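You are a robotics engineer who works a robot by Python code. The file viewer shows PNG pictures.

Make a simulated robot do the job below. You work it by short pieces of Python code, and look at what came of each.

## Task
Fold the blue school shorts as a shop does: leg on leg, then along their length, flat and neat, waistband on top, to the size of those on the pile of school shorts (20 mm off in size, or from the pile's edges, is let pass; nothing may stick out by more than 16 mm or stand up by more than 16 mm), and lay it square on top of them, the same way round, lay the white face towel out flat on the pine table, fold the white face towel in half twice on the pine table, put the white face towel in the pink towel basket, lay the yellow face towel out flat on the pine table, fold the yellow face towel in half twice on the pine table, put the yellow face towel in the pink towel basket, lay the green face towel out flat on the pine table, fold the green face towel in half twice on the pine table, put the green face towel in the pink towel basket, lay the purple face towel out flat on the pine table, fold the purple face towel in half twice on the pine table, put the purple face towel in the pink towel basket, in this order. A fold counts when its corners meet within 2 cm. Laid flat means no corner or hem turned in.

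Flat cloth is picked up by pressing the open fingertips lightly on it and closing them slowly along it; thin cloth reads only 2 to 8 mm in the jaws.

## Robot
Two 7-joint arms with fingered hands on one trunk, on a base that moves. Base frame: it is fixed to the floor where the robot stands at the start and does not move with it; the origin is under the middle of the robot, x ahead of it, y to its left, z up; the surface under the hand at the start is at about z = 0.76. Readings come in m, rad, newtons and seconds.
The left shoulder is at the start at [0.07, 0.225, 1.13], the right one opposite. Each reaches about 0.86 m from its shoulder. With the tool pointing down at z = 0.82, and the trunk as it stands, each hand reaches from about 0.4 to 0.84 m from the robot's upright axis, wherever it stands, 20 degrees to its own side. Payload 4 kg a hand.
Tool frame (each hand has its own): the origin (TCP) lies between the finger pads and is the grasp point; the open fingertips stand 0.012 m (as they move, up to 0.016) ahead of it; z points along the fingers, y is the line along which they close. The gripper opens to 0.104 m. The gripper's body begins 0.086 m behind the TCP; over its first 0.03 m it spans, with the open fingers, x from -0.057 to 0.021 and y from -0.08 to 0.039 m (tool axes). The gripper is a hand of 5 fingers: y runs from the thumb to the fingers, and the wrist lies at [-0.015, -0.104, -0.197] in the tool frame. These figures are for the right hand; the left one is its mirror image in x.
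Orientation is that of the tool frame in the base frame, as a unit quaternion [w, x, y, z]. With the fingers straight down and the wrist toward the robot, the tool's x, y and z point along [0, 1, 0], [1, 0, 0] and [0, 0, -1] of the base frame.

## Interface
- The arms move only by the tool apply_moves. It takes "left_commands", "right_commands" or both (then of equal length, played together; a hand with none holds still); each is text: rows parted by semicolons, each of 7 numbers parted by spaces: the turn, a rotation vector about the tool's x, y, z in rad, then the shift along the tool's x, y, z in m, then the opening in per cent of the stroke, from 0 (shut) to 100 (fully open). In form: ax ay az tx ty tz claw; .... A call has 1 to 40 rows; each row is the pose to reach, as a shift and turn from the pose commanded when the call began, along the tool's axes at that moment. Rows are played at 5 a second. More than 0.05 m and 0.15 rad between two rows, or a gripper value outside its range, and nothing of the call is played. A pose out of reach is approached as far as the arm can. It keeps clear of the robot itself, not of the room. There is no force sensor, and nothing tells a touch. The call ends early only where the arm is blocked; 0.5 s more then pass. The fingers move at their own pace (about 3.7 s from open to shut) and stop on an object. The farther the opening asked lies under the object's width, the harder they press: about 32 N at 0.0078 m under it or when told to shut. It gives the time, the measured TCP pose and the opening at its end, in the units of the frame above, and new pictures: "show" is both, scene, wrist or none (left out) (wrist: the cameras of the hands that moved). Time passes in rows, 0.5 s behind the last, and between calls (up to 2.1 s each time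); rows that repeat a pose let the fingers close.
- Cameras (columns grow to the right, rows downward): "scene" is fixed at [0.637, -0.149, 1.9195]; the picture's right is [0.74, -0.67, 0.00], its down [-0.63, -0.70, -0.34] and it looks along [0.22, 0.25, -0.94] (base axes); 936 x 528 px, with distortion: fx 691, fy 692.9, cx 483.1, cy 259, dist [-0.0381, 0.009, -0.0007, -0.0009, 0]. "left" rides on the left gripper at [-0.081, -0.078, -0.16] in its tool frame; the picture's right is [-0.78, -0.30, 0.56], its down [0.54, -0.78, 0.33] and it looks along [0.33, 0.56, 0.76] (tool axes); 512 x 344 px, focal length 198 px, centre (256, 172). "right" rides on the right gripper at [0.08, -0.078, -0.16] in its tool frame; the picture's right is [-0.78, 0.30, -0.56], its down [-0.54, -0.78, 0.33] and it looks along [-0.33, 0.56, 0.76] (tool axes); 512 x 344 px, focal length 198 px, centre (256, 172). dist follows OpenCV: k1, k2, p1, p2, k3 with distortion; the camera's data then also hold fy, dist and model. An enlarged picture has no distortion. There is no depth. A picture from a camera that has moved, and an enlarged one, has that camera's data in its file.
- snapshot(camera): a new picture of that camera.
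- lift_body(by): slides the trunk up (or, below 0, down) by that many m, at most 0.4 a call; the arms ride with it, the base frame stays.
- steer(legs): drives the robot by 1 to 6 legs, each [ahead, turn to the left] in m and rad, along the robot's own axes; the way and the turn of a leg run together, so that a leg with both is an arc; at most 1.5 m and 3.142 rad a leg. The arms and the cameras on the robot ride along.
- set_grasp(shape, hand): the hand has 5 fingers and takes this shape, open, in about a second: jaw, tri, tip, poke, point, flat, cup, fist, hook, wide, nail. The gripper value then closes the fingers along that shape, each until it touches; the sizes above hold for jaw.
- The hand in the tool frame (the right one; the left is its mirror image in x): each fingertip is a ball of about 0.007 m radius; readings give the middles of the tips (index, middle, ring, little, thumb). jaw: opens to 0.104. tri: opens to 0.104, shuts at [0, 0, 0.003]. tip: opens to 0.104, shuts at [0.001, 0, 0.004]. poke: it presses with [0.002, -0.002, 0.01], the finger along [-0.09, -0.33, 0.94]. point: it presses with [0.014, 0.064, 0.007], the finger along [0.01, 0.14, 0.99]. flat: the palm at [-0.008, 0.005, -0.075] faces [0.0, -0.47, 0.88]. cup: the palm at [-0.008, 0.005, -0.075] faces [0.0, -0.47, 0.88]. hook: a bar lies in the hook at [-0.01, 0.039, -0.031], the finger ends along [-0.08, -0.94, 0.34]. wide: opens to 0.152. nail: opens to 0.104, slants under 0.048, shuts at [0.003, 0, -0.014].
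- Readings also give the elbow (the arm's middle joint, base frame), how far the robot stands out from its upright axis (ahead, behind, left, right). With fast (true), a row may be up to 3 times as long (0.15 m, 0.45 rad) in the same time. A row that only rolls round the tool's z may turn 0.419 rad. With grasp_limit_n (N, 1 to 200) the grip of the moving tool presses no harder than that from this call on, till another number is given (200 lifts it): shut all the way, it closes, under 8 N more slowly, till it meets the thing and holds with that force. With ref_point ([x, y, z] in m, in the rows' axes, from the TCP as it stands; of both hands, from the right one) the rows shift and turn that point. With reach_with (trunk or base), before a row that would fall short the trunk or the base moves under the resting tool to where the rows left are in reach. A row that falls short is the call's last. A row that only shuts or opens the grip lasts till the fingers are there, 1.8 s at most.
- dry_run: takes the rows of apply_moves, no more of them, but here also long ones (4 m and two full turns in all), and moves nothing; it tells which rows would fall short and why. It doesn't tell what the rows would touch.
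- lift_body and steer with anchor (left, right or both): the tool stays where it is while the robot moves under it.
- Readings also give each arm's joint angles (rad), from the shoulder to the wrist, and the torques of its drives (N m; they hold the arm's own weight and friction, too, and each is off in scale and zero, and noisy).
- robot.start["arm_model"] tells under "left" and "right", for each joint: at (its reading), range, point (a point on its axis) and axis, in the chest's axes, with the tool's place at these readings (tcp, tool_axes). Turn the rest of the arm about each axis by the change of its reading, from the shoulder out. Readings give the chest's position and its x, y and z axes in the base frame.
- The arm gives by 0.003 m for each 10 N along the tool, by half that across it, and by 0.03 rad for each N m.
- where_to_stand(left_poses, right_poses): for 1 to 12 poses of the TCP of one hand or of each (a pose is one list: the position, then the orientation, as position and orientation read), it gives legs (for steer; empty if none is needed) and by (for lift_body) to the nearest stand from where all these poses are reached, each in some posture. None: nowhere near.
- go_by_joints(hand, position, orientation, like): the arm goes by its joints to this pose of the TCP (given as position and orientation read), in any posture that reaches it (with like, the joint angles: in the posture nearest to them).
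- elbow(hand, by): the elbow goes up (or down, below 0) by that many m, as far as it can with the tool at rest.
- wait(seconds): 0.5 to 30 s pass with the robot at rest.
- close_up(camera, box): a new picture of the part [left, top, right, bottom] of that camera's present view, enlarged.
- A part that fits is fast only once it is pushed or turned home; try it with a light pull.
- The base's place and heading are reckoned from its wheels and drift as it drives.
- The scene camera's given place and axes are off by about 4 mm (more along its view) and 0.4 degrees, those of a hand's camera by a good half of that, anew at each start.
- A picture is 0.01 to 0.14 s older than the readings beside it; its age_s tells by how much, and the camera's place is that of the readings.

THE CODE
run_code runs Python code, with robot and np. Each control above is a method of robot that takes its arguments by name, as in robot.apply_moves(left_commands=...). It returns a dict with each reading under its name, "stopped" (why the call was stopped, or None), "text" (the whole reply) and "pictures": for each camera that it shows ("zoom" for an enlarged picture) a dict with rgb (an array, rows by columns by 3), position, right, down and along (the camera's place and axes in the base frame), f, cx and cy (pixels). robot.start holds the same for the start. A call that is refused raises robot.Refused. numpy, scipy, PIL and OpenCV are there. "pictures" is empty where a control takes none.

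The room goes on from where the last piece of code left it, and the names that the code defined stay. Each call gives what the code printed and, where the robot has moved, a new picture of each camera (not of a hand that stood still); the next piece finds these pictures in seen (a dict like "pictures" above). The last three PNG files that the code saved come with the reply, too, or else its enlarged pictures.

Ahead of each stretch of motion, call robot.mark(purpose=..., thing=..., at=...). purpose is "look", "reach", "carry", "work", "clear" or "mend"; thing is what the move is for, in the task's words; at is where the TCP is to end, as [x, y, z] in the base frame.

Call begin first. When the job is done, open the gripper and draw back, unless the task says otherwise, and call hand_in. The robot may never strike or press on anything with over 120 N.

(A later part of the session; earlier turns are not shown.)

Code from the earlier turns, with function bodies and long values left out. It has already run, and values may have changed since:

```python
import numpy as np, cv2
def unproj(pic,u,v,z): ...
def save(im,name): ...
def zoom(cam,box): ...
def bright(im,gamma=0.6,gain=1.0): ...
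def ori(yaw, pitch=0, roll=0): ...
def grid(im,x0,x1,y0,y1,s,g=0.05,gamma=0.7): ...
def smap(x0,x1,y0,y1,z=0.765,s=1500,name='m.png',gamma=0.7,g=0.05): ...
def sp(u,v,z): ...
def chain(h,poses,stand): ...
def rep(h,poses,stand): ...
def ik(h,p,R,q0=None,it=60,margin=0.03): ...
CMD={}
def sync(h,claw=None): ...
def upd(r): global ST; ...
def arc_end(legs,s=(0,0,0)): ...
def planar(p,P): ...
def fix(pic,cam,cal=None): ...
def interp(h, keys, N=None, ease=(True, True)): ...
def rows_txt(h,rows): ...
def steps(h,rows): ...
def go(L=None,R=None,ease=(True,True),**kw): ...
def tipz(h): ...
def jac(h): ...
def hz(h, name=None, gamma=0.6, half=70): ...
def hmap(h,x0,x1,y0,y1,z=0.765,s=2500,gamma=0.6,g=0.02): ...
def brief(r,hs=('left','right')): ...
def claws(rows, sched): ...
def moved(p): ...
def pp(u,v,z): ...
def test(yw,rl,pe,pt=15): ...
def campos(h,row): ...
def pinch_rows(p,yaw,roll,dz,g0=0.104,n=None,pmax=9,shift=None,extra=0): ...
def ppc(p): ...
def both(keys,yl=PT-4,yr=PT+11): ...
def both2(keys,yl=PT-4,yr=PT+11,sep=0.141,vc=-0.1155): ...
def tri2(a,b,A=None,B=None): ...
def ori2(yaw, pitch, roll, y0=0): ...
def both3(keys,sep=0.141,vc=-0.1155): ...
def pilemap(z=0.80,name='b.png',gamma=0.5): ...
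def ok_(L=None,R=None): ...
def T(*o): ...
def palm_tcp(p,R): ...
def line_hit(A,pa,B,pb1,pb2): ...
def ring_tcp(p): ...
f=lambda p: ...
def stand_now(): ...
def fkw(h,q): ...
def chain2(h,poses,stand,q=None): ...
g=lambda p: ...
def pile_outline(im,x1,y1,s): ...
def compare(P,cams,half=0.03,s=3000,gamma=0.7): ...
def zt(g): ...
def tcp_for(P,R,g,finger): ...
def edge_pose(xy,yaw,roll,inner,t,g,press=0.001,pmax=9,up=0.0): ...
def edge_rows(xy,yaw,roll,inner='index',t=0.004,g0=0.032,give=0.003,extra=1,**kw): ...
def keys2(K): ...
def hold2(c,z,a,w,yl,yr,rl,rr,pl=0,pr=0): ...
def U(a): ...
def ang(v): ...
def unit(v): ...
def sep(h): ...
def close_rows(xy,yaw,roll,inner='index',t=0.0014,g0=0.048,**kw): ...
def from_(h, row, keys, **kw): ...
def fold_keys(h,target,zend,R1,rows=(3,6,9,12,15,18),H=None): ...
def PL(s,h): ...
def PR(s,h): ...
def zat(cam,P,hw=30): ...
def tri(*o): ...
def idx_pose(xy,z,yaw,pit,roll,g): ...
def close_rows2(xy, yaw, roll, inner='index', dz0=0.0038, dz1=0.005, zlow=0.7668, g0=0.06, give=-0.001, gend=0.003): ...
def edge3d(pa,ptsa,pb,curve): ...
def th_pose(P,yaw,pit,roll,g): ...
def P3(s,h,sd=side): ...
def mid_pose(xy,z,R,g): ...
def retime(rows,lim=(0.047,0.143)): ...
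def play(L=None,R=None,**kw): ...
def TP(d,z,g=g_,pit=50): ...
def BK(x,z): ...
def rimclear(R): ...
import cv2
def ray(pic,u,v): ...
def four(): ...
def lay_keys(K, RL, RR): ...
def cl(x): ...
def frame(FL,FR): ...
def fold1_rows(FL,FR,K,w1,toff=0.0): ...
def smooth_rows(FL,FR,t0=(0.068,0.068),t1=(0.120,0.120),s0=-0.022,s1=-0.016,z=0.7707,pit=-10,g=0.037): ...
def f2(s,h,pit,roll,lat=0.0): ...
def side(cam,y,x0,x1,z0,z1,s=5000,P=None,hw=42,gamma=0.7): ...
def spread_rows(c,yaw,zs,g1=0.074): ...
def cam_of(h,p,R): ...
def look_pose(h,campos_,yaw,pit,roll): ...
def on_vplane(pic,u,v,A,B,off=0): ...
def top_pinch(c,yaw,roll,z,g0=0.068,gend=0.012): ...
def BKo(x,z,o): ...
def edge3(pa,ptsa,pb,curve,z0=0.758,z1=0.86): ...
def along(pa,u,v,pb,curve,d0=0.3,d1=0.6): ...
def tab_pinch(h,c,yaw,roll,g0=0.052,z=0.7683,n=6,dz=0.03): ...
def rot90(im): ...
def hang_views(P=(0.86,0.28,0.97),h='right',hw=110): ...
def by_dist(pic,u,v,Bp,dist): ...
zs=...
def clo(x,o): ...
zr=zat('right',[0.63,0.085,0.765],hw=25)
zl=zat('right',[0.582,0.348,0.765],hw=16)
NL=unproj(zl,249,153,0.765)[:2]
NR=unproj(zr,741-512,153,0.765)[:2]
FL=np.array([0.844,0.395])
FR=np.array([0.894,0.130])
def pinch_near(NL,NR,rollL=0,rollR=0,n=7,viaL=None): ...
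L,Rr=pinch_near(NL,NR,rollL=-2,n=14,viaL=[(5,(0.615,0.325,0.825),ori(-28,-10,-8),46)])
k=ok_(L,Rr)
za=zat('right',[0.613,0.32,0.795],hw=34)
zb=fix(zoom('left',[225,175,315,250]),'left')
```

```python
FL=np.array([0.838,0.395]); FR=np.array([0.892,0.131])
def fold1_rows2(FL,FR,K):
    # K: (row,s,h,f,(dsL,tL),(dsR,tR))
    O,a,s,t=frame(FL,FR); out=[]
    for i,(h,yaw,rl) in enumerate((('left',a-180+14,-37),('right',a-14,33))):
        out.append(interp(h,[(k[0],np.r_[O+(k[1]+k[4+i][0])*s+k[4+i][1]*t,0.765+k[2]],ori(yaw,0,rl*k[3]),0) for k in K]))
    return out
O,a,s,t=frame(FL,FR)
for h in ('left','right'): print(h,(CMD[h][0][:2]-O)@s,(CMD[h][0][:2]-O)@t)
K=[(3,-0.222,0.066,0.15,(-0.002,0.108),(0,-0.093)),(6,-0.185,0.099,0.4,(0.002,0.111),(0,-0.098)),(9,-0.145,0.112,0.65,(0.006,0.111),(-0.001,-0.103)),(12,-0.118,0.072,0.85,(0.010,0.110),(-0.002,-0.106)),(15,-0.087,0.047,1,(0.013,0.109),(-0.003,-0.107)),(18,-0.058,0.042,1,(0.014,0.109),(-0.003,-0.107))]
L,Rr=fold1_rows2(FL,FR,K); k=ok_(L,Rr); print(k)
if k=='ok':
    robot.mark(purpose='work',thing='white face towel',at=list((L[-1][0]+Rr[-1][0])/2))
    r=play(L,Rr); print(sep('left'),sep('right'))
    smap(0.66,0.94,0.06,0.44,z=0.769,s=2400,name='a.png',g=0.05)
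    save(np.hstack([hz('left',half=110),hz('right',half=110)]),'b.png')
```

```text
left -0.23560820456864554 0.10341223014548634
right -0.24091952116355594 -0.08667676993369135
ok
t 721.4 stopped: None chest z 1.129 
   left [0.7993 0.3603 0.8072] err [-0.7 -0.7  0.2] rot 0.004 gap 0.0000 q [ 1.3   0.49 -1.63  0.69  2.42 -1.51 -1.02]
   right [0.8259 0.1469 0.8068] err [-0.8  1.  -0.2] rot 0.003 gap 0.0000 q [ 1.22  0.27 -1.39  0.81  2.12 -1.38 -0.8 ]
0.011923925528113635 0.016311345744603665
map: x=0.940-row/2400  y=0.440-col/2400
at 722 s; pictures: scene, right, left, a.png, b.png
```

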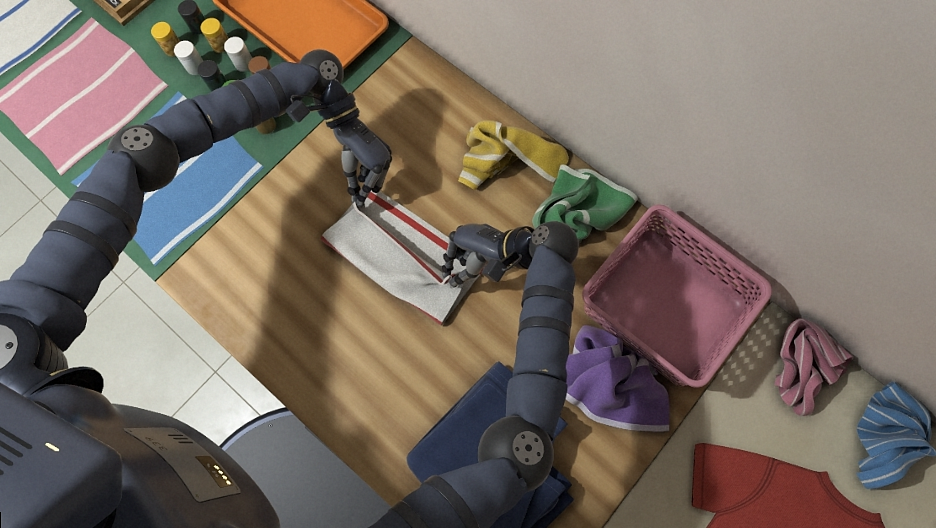

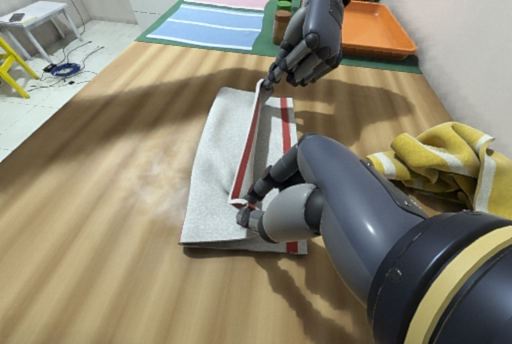

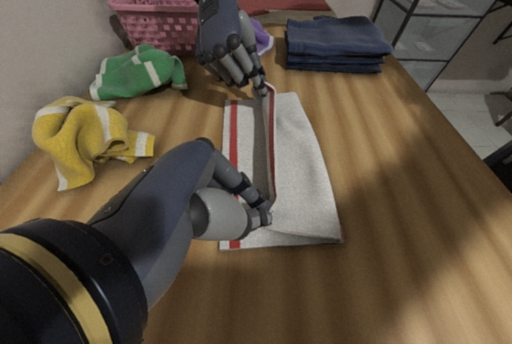

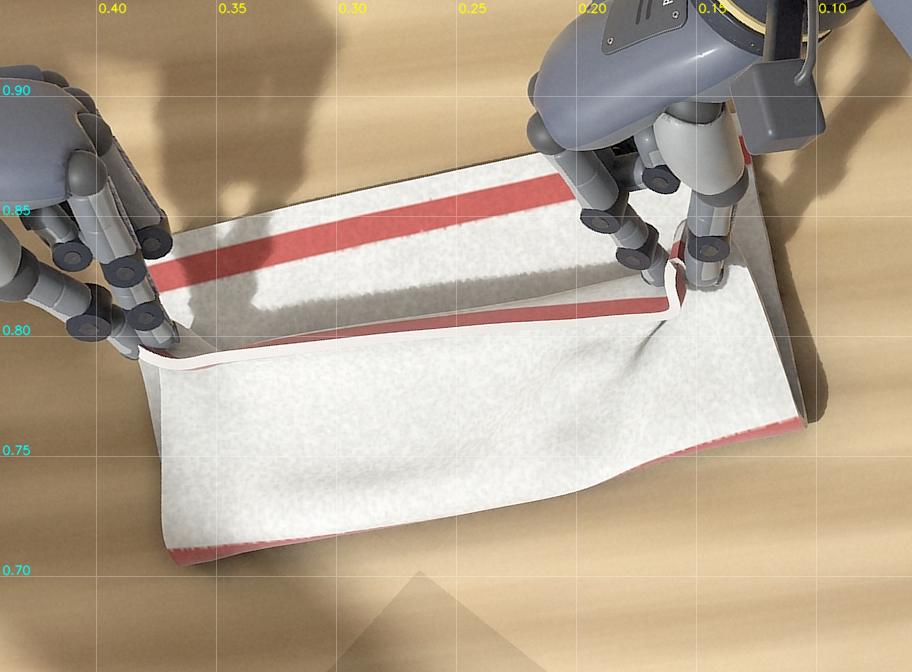

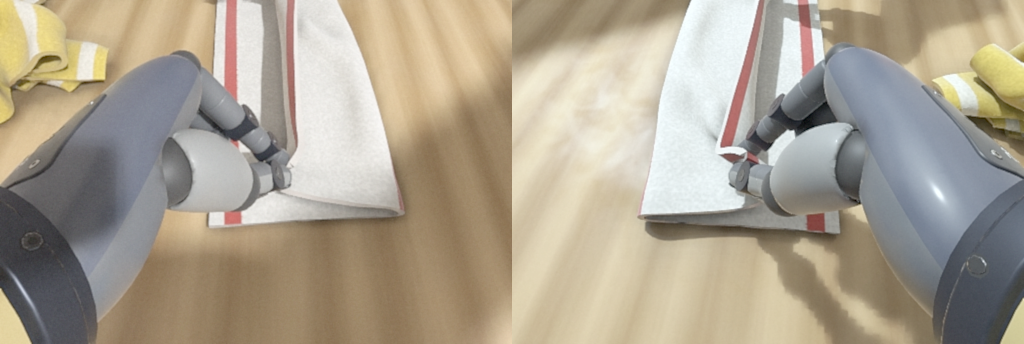

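```python
def pose_st(h,ss,tt,hh,roll,FL_=None,FR_=None):
    O,a,s,t=frame(FL if FL_ is None else FL_,FR if FR_ is None else FR_)
    return np.r_[O+ss*s+tt*t,0.765+hh],ori(a-180+14 if h=='left' else a-14,0,roll)
L=interp('left',[(6,*pose_st('left',-0.024,0.108,0.038,-30),0)]); Rr=interp('right',[(6,*pose_st('right',-0.055,-0.107,0.042,33),0)])
k=ok_(L,Rr); print(k)
if k=='ok':
    r=play(L,Rr); print(sep('left'),sep('right'))
    smap(0.66,0.94,0.06,0.44,z=0.769,s=2400,name='a.png',g=0.05)
    save(np.hstack([hz('left',half=110),hz('right',half=110)]),'b.png')
```

```text
ok
t 723.1 stopped: None chest z 1.129 
   left [0.8191 0.3638 0.8029] err [-0.7 -0.2 -0.1] rot 0.004 gap 0.0000 q [ 1.32  0.5  -1.62  0.72  2.37 -1.42 -1.06]
   right [0.8326 0.1476 0.8064] err [ 0.   0.5 -0.6] rot 0.005 gap 0.0000 q [ 1.23  0.25 -1.38  0.75  2.12 -1.4  -0.83]
0.011923925528113635 0.016311345744603665
map: x=0.940-row/2400  y=0.440-col/2400
at 723 s; pictures: scene, right, left, a.png, b.png
```

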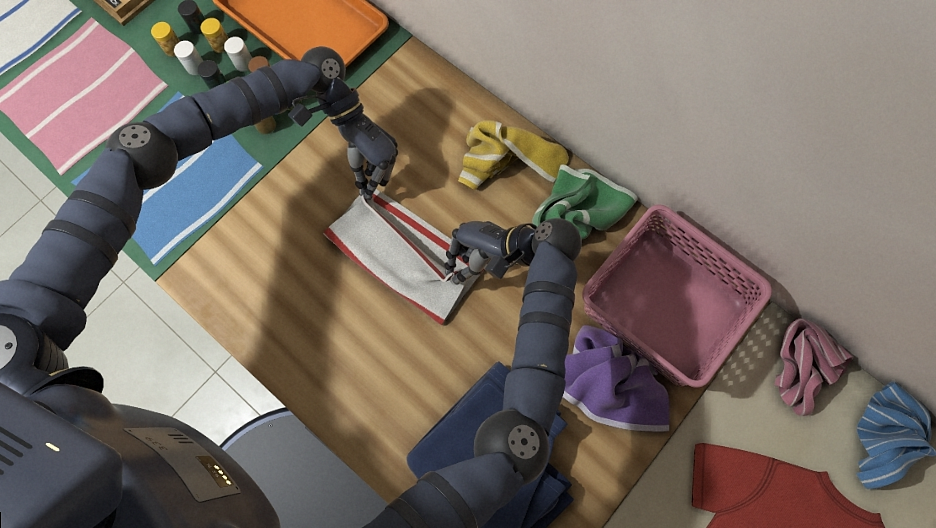

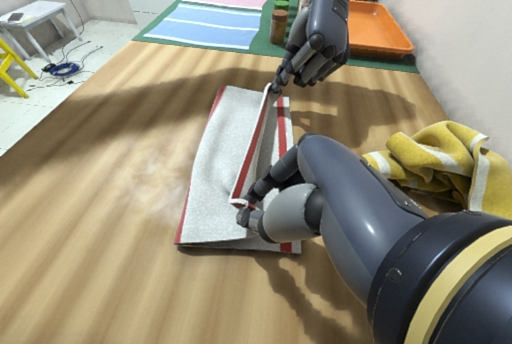

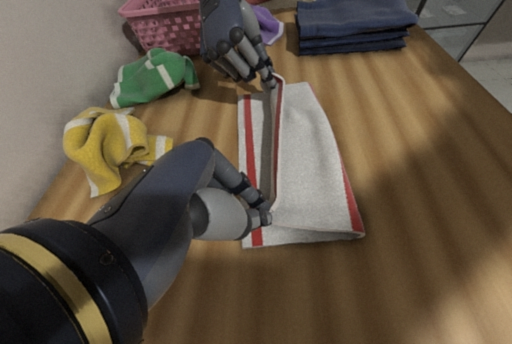

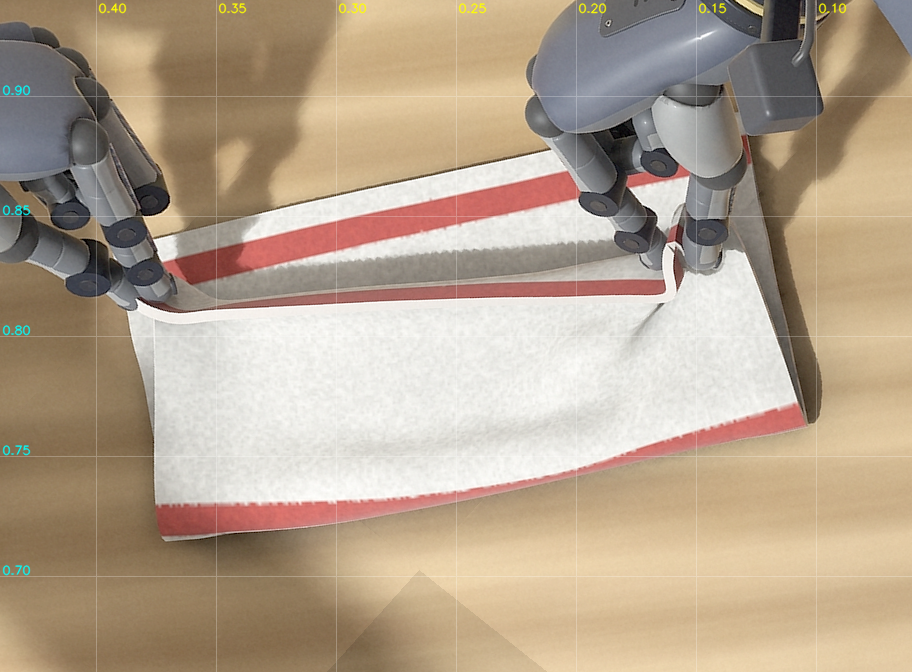

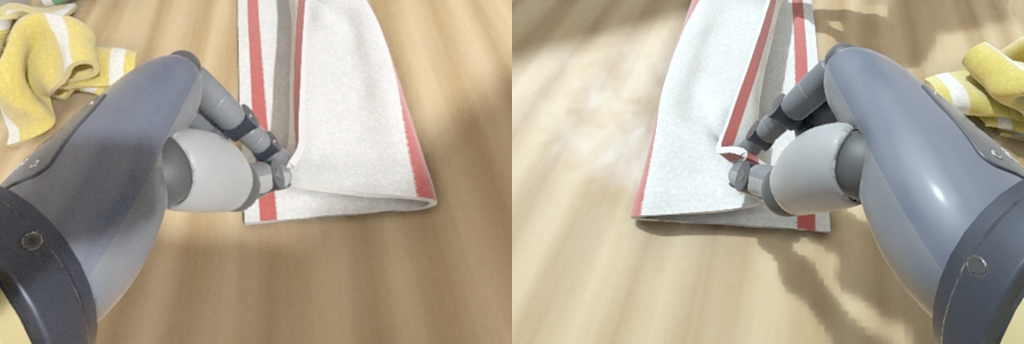

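```python
L=interp('left',[(4,*pose_st('left',-0.018,0.110,0.040,-30),None),(7,*pose_st('left',-0.010,0.116,0.055,-22),None),(11,*pose_st('left',-0.025,0.112,0.078,-8),None)])
Rr=interp('right',[(4,*pose_st('right',-0.044,-0.109,0.043,33),None),(7,*pose_st('right',-0.031,-0.113,0.055,26),None),(11,*pose_st('right',-0.03,-0.11,0.078,9),None)])
L=claws(L,{0:36}); Rr=claws(Rr,{0:36}); k=ok_(L,Rr); print(k)
if k=='ok':
    robot.mark(purpose='clear',thing='white face towel',at=list((L[-1][0]+Rr[-1][0])/2))
    r=play(L,Rr)
    smap(0.66,0.94,0.06,0.44,z=0.769,s=2400,name='a.png',g=0.05)
    save(np.hstack([hz('left',half=110),hz('right',half=110)]),'b.png')
```

```text
ok
t 725.6 stopped: None chest z 1.1293 
   left [0.8174 0.3675 0.8432] err [-0.7 -0.2  0.2] rot 0.004 gap 0.0393 q [ 1.46  0.78 -1.68  1.31  2.15 -1.02 -0.93]
   right [0.8575 0.1491 0.843 ] err [-0.2 -0.1  0. ] rot 0.001 gap 0.0388 q [ 1.34  0.43 -1.47  1.2   1.91 -1.07 -0.71]
map: x=0.940-row/2400  y=0.440-col/2400
at 726 s; pictures: scene, right, left, a.png, b.png
```

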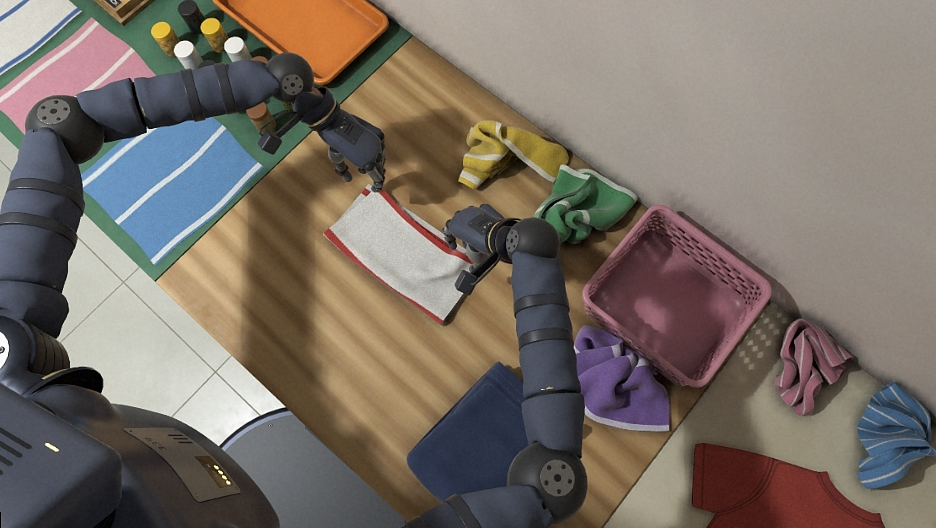

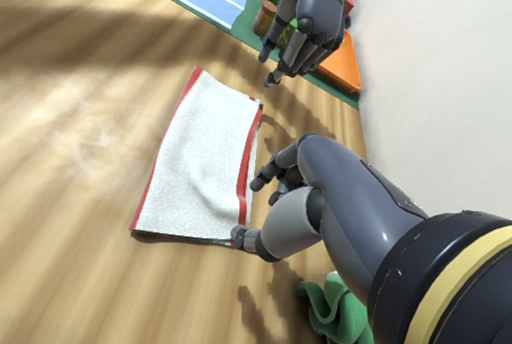

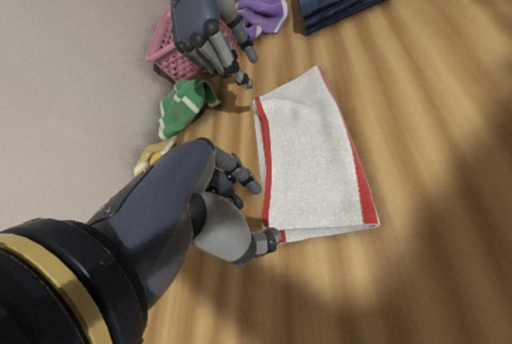

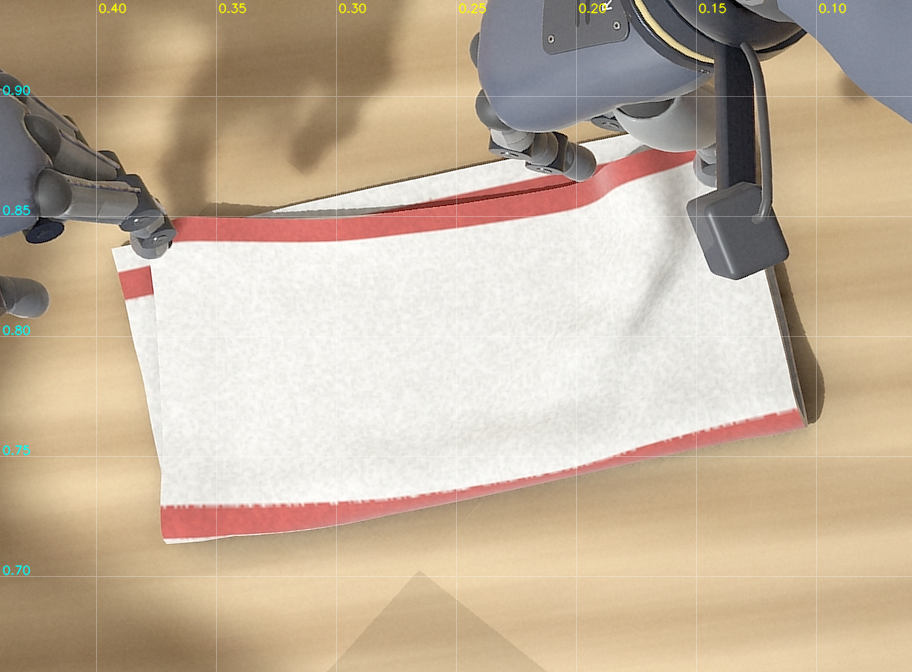

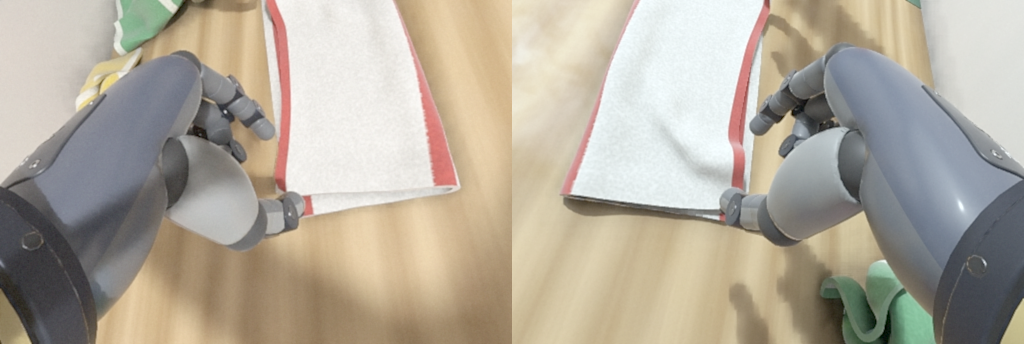

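```python
L,_=smooth_rows(FL,FR,t0=(0.066,0.066),t1=(0.108,0.126),s0=-0.022,s1=-0.014)
_,Rr=smooth_rows(FL,FR,t0=(0.066,0.066),t1=(0.108,0.126),s0=-0.028,s1=-0.018)
k=ok_(L,Rr); print(k)
if k=='ok':
    robot.mark(purpose='work',thing='white face towel',at=list((L[14][0]+Rr[14][0])/2))
    r=play(L,Rr)
    smap(0.66,0.94,0.06,0.44,z=0.769,s=2400,name='a.png',g=0.05)
    save(np.hstack([hmap('left',0.69,0.88,0.30,0.42,z=0.768,s=3500,gamma=0.7),hmap('right',0.73,0.92,0.08,0.20,z=0.768,s=3500,gamma=0.9)]),'b.png')
```

```text
ok
t 730.1 stopped: None chest z 1.1272 
   left [0.8056 0.3971 0.8283] err [-0.5  0.1 -0.3] rot 0.007 gap 0.0355 q [ 1.58  0.84 -1.84  1.52  1.86 -0.89 -0.74]
   right [0.8631 0.0977 0.8288] err [-0.1 -0.5  0.2] rot 0.003 gap 0.0397 q [ 1.44  0.55 -1.64  1.44  1.66 -0.98 -0.55]
map: x=0.940-row/2400  y=0.440-col/2400
at 730 s; pictures: scene, right, left, a.png, b.png
```

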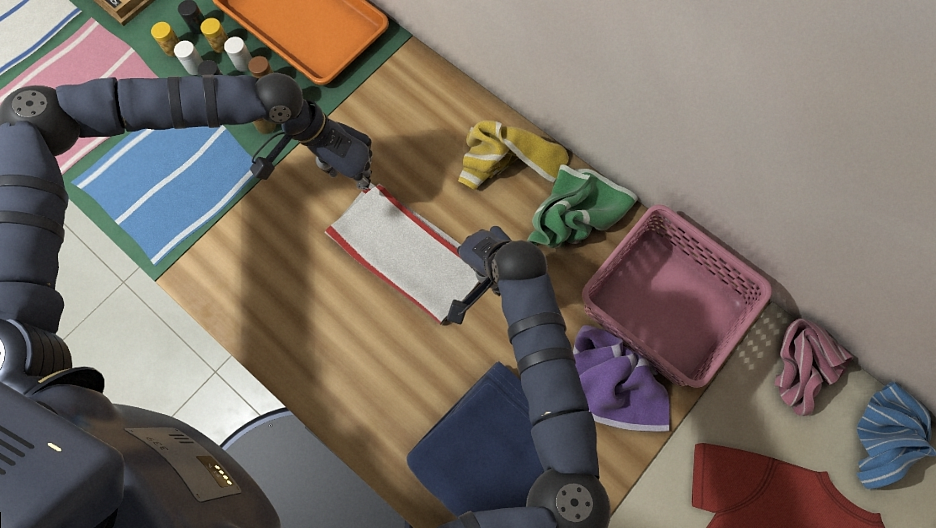

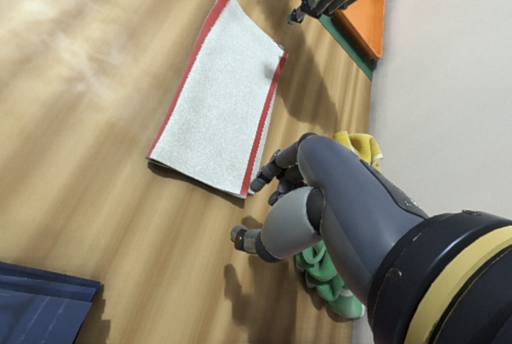

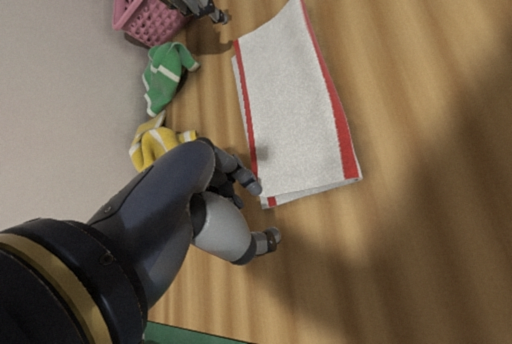

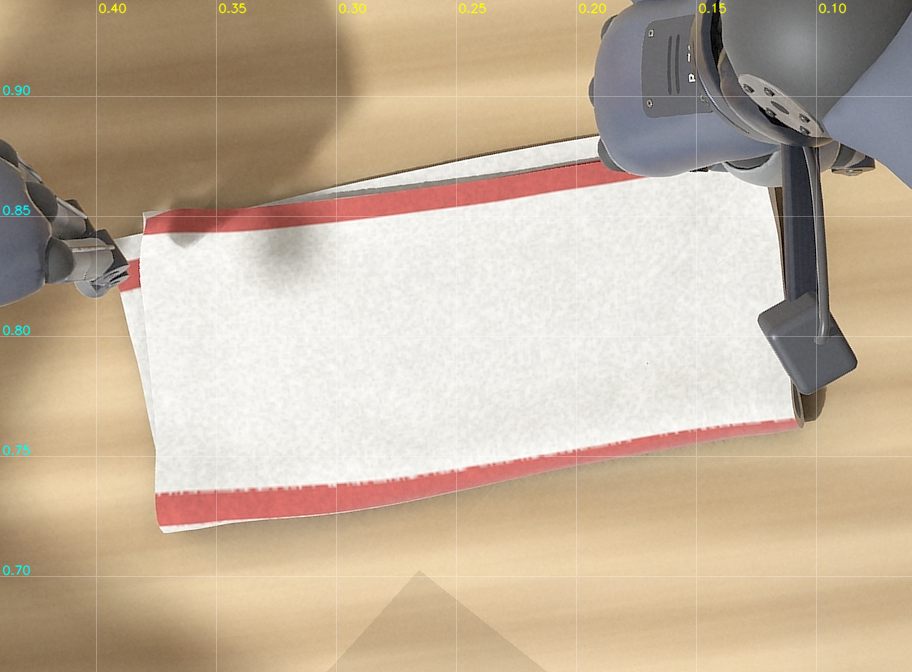

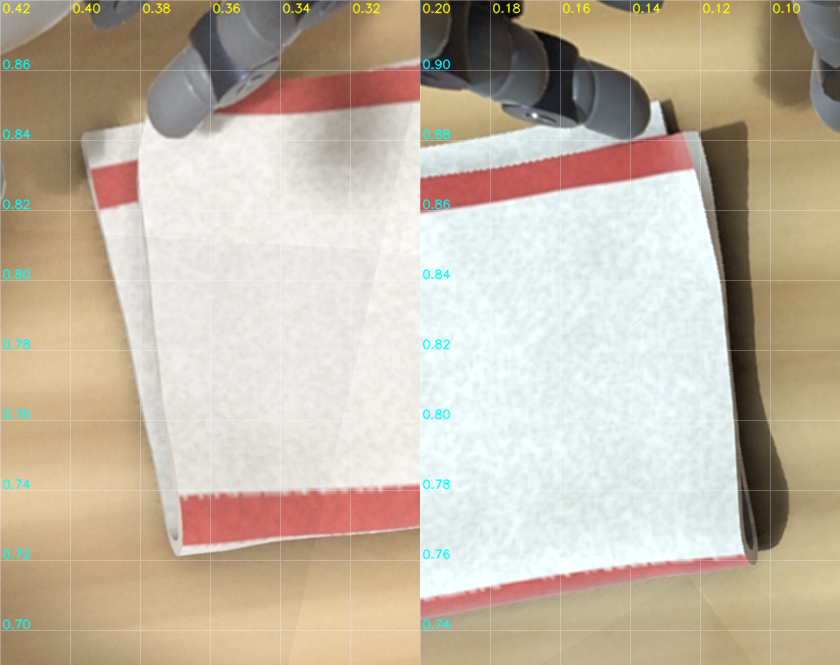

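```python
E0=np.array([0.788,0.3845]); a2=-79.0; xy=E0+0.058*U(a2)
C=close_rows2(xy,a2,3)
A=interp('left',[(4,C[0][0]+[0.002,0.003,0.022],C[0][1],58),(8,C[0][0],C[0][1],58)]); A=claws(A,{0:58})
up=from_('left',C[-1],[(4,C[-1][0]+np.r_[0.012*U(a2),0.026],ori(a2,2,5),0)])
L=A+C[1:]+up
Rr=interp('right',[(5,(0.85,0.04,0.875),ori(92,-2,-3),None),(11,(0.83,-0.04,0.92),ori(100,12,-3),None)]); Rr=claws(Rr,{3:66})
k=ok_(L,Rr); print(k)
if k=='ok':
    robot.mark(purpose='reach',thing='white face towel',at=list(C[0][0]))
    r=play(L,Rr+[Rr[-1]]*(len(L)-len(Rr))); print(sep('left'))
    smap(0.66,0.94,0.06,0.44,z=0.769,s=2400,name='a.png',g=0.05)
    save(np.hstack([hz('left',half=110),hz('left',half=45)]),'b.png')
```

```text
ok
t 735.4 stopped: None chest z 1.1291 
   left [0.7992 0.3255 0.8004] err [-0.2  0.1  0.1] rot 0.003 gap 0.0021 q [ 1.39  0.79 -1.71  1.5   2.04 -0.82 -1.13]
   right [ 0.8297 -0.0402  0.9196] err [-0.3 -0.2 -0.4] rot 0.004 gap 0.0657 q [ 1.31  1.02 -1.32  1.56  2.2  -1.19 -1.24]
0.018429867064089202
map: x=0.940-row/2400  y=0.440-col/2400
at 735 s; pictures: scene, right, left, a.png, b.png
```

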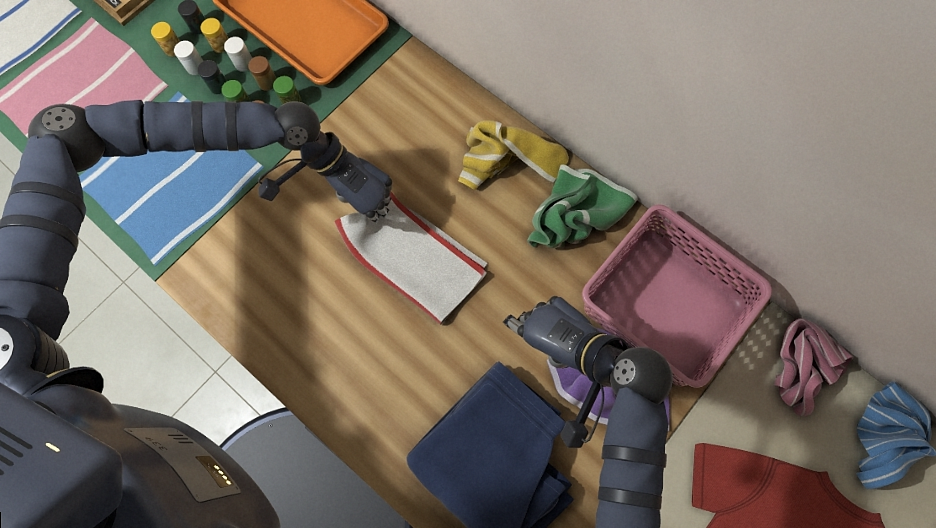

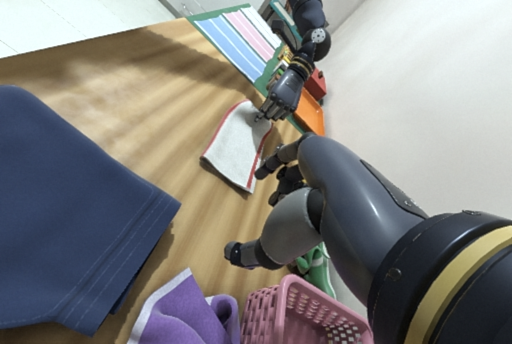

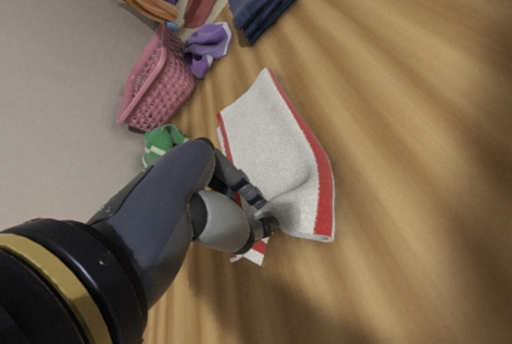

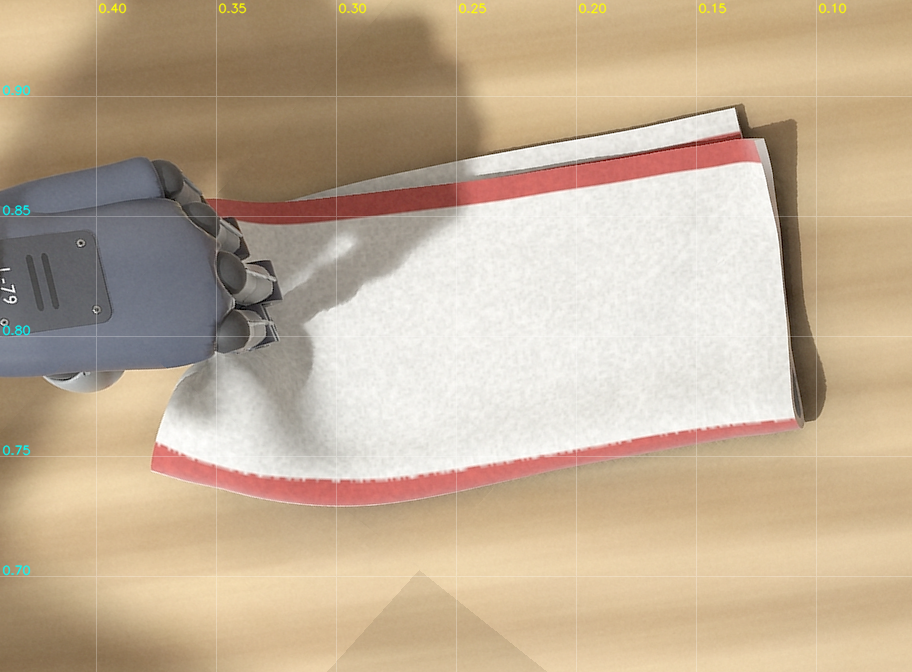

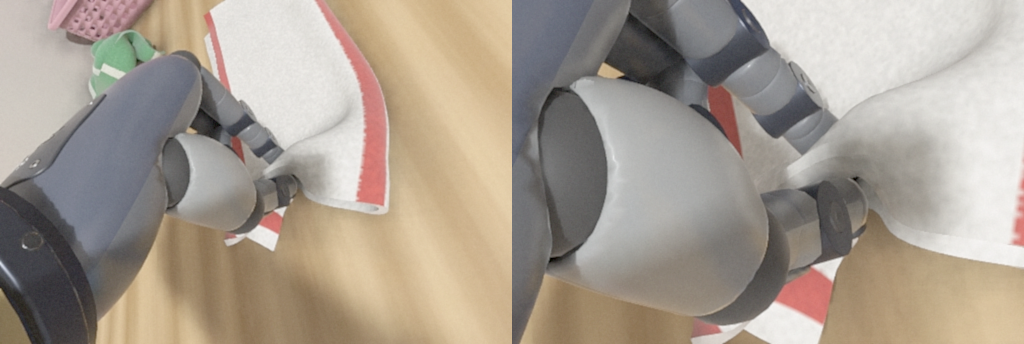

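```python
E1=np.array([0.839,0.123])
def f2(s,h,pit,roll,lat=0.0): return (np.r_[E1+s*U(a2)+lat*U(a2+90),0.765+h],ori(a2,pit,roll),0)
L=interp('left',[(3,*f2(-0.175,0.068,-4,8)),(6,*f2(-0.134,0.097,-14,12)),(9,*f2(-0.106,0.078,-24,15)),(12,*f2(-0.084,0.057,-30,16)),(15,*f2(-0.058,0.049,-32,16))])
k=ok_(L,None); print(k)
if k=='ok':
    robot.mark(purpose='work',thing='white face towel',at=list(f2(-0.05,0.047,0,0)[0]))
    r=play(L,None); print(sep('left'))
    smap(0.70,0.94,0.06,0.34,z=0.775,s=3000,name='a.png',g=0.02)
    zl=zat('right',[0.82,0.19,0.79],hw=60)
    save(np.hstack([hz('left',half=110),bright(zl['rgb'],0.8)]),'b.png')
    save(hmap('left',0.70,0.94,0.06,0.34,z=0.775,s=3000,gamma=0.7),'c.png')
```

```text
ok
t 738.8 stopped: None chest z 1.1288 
   left [0.8278 0.1789 0.814 ] err [-0.1 -1.  -0. ] rot 0.006 gap 0.0000 q [ 1.69  0.12 -2.04  1.42  1.48 -0.99 -0.18]
0.018545619428857046
map: x=0.940-row/3000  y=0.340-col/3000
at 739 s; pictures: scene, left, a.png, b.png, c.png
```

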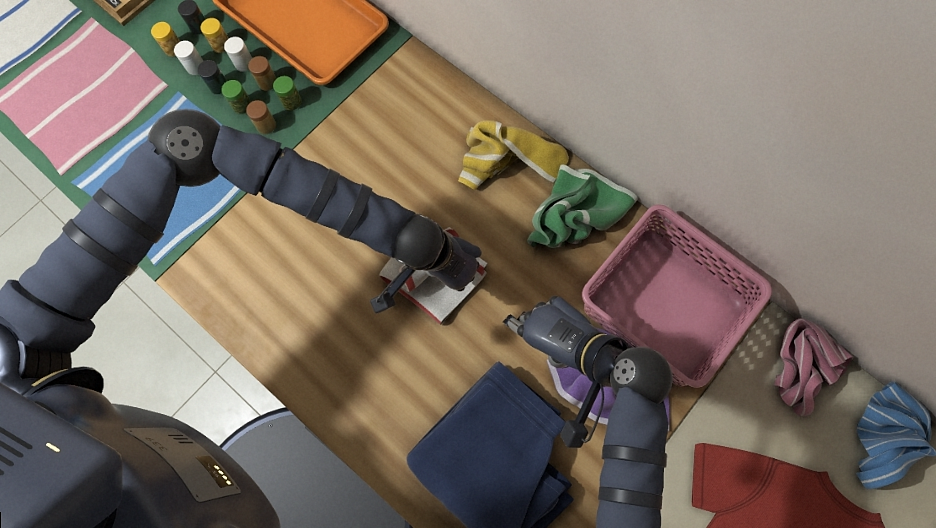

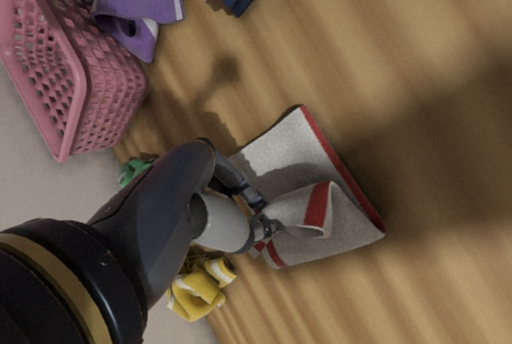

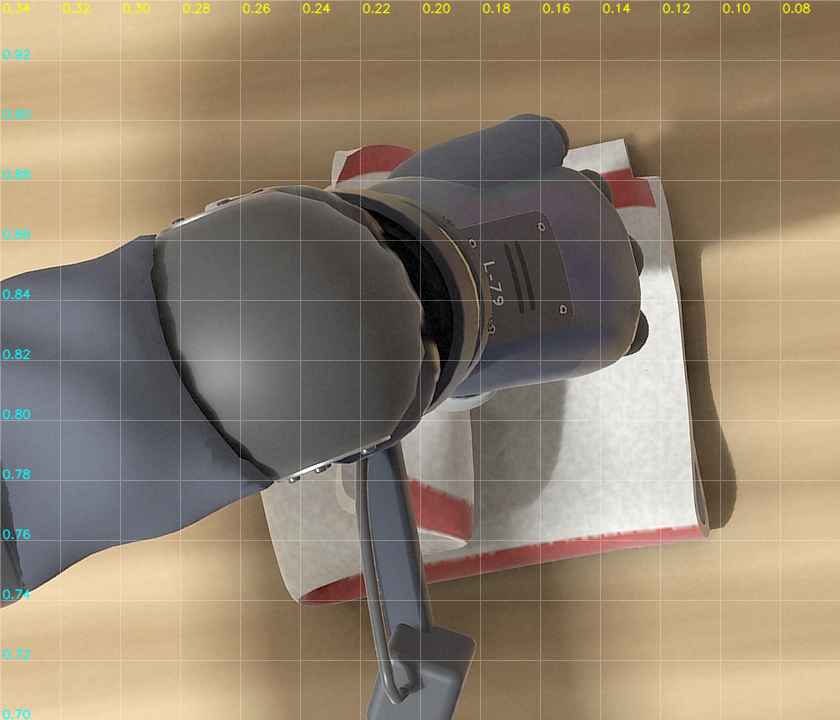

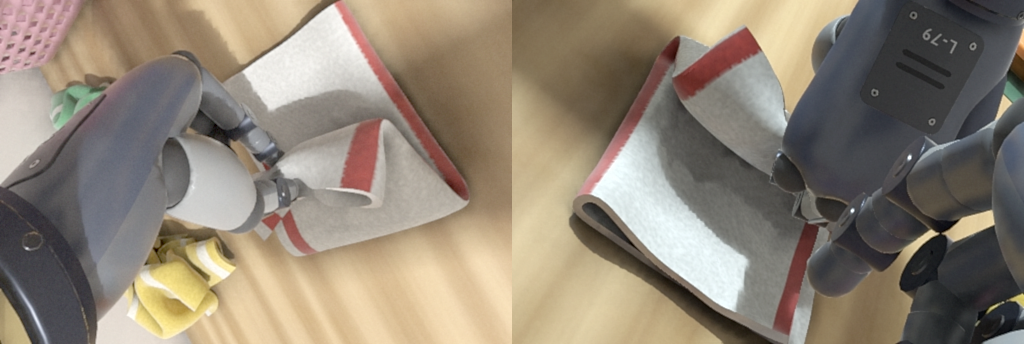

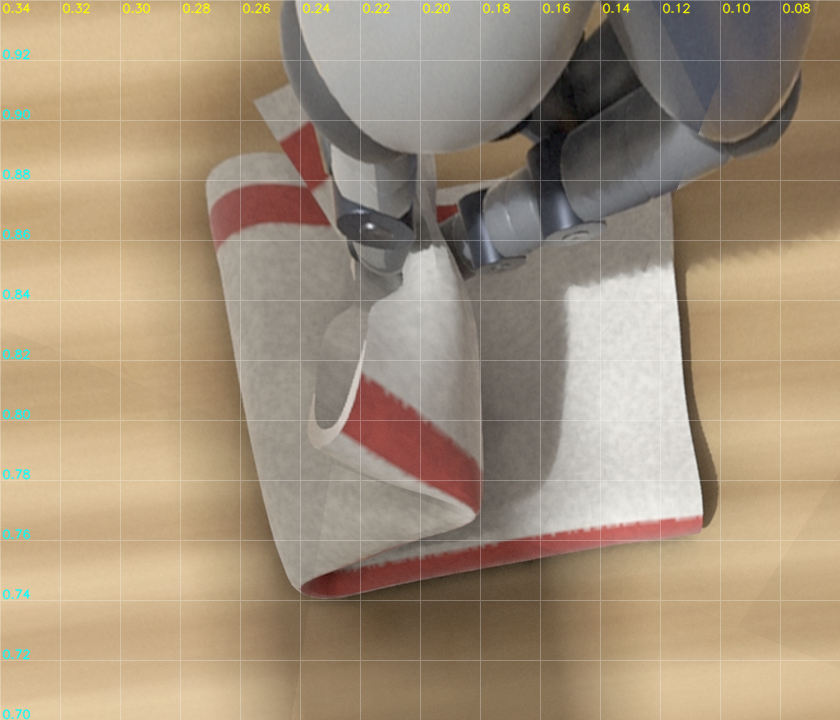

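```python
L=interp('left',[(5,*f2(-0.043,0.048,-32,16))])
r=play(L,None); print(sep('left'))
smap(0.70,0.94,0.06,0.34,z=0.775,s=3000,name='a.png',g=0.02)
save(hmap('left',0.70,0.94,0.06,0.34,z=0.778,s=3000,gamma=0.7),'c.png')
```

```text
t 740.2 stopped: None chest z 1.1288 
   left [0.8306 0.1646 0.8131] err [-0.2 -0.6  0.1] rot 0.006 gap 0.0000 q [ 1.67  0.08 -2.03  1.38  1.48 -1.   -0.18]
0.018545619428857046
map: x=0.940-row/3000  y=0.340-col/3000
at 740 s; pictures: scene, left, a.png, c.png
```

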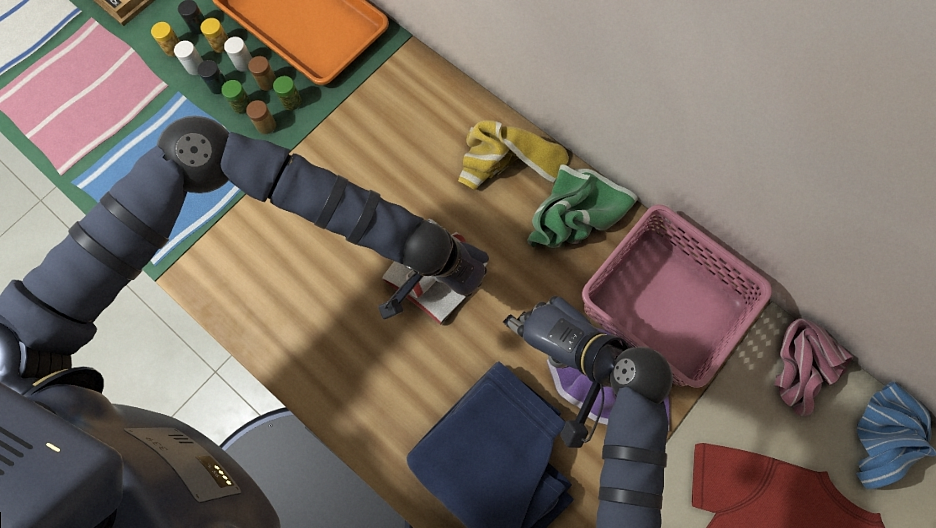

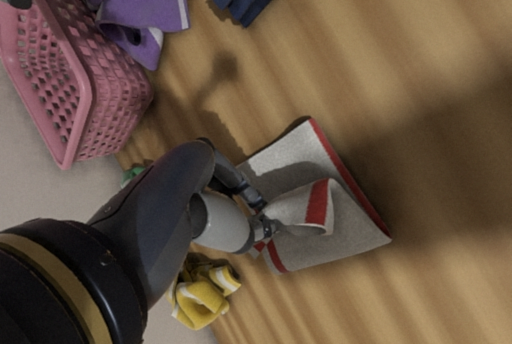

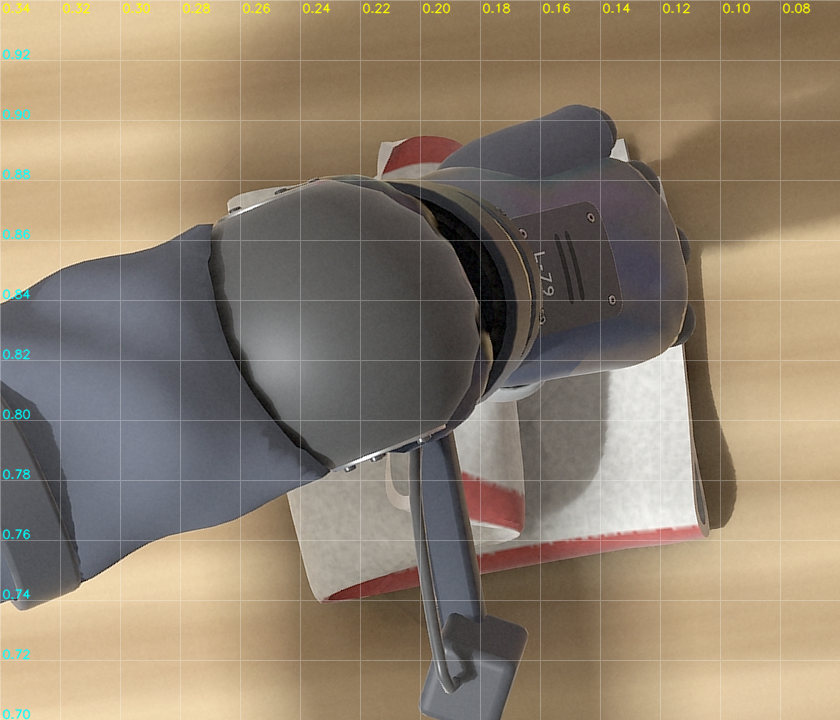

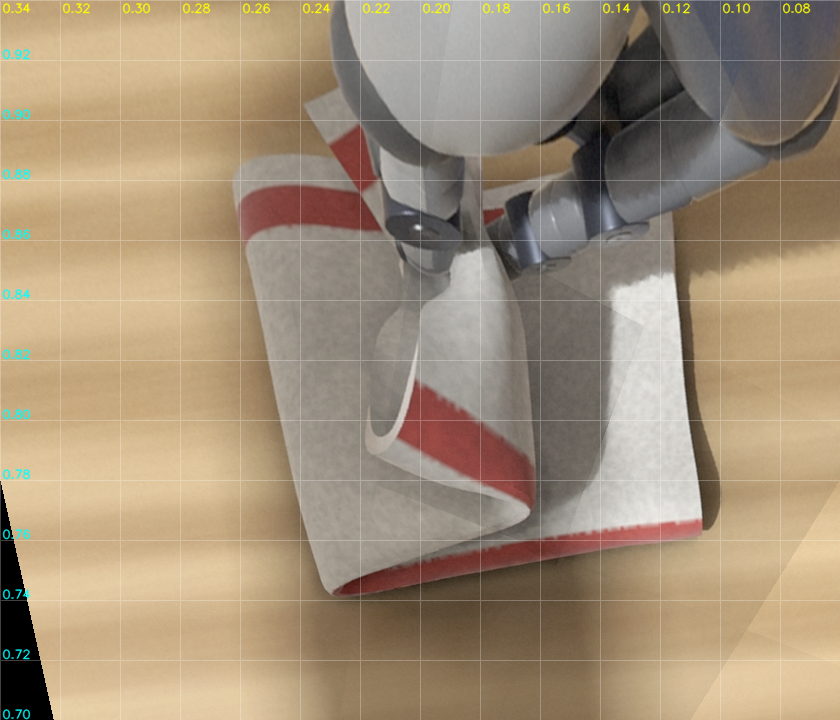

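```python
L=interp('left',[(2,*f2(-0.043,0.048,-32,16)),(5,*f2(-0.039,0.051,-32,16)),(8,*f2(-0.028,0.068,-28,14)),(12,*f2(-0.06,0.115,-10,12)),(20,(0.80,0.36,0.91),ori(-75,10,15),0)])
L=claws(L,{0:60,12:50})
k=ok_(L,None); print(k)
if k=='ok':
    robot.mark(purpose='clear',thing='white face towel',at=list(L[-1][0]))
    r=play(L,None)
    smap(0.70,0.94,0.06,0.34,z=0.775,s=3000,name='a.png',g=0.02)
    zl=zat('right',[0.83,0.15,0.775],hw=50); zs=zat('scene',[0.885,0.13,0.77],hw=22)
    save(np.hstack([cv2.resize(bright(zl['rgb'],0.8),(786,528)),bright(zs['rgb'],0.9)]),'b.png')
```

```text
ok
t 745.5 stopped: None chest z 1.1287 
   left [0.799  0.3599 0.9104] err [-1.  -0.1  0.4] rot 0.004 gap 0.0517 q [ 1.48  1.02 -1.58  1.7   2.09 -0.81 -1.16]
map: x=0.940-row/3000  y=0.340-col/3000
Traceback (most recent call last):
  File "code306", line 9, in <module>
    save(np.hstack([cv2.resize(bright(zl['rgb'],0.8),(786,528)),bright(zs['rgb'],0.9)]),'b.png')
         ~~~~~~~~~^^^^^^^^^^^^^^^^^^^^^^^^^^^^^^^^^^^^^^^^^^^^^^^^^^^^^^^^^^^^^^^^^^^^^
ValueError: all the input array dimensions except for the concatenation axis must match exactly, but along dimension 0, the array at index 0 has size 528 and the array at index 1 has size 526
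at 746 s; pictures: scene, left, a.png
```

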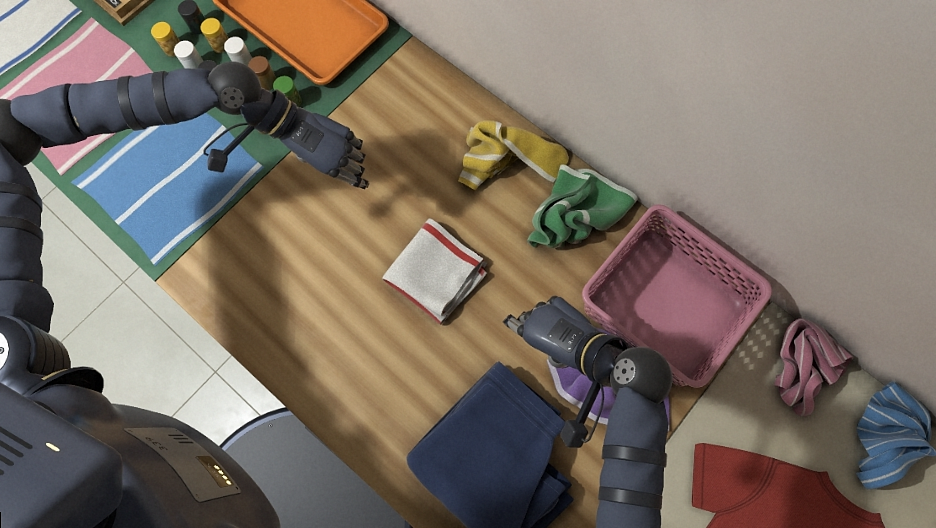

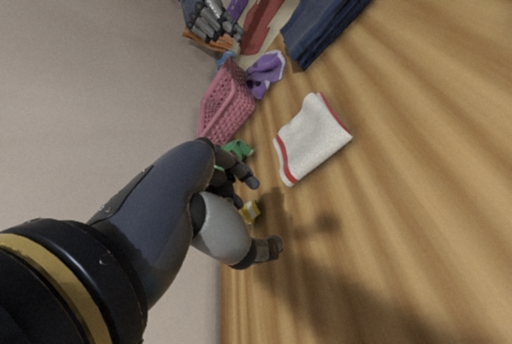

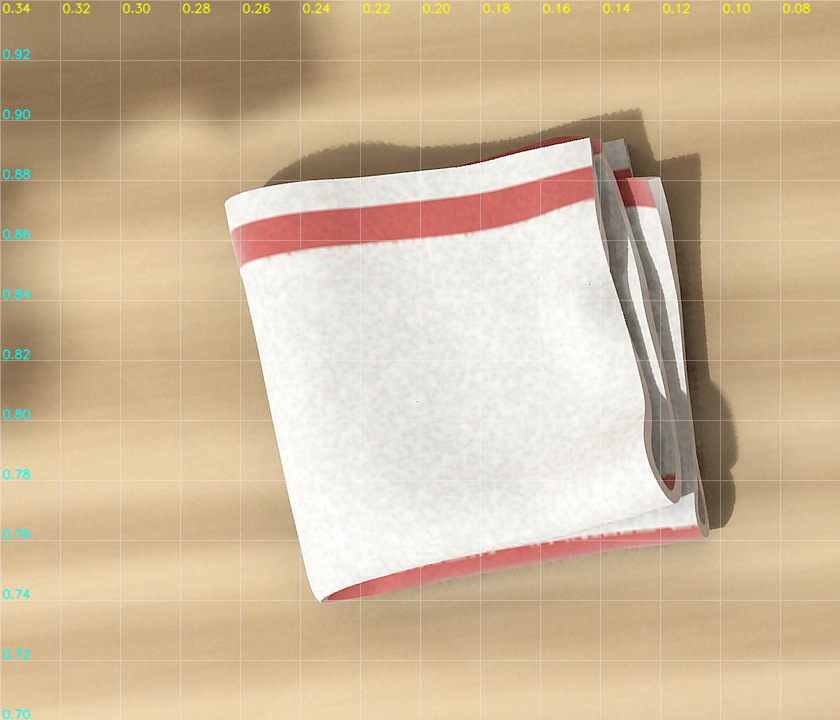

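```python
def hcat(ims,H=520): return np.hstack([cv2.resize(i,(int(i.shape[1]*H/i.shape[0]),H),interpolation=cv2.INTER_CUBIC) for i in ims])
save(cv2.resize(bright(zl['rgb'],0.8),None,fx=2,fy=2,interpolation=cv2.INTER_CUBIC),'a.png'); save(bright(zs['rgb'],0.9),'b.png')
zq=zat('left',[0.85,0.2,0.775],hw=50); save(cv2.resize(bright(zq['rgb'],0.7),None,fx=2,fy=2,interpolation=cv2.INTER_CUBIC),'c.png')
```

```text
at 746 s; pictures: a.png, b.png, c.png
```

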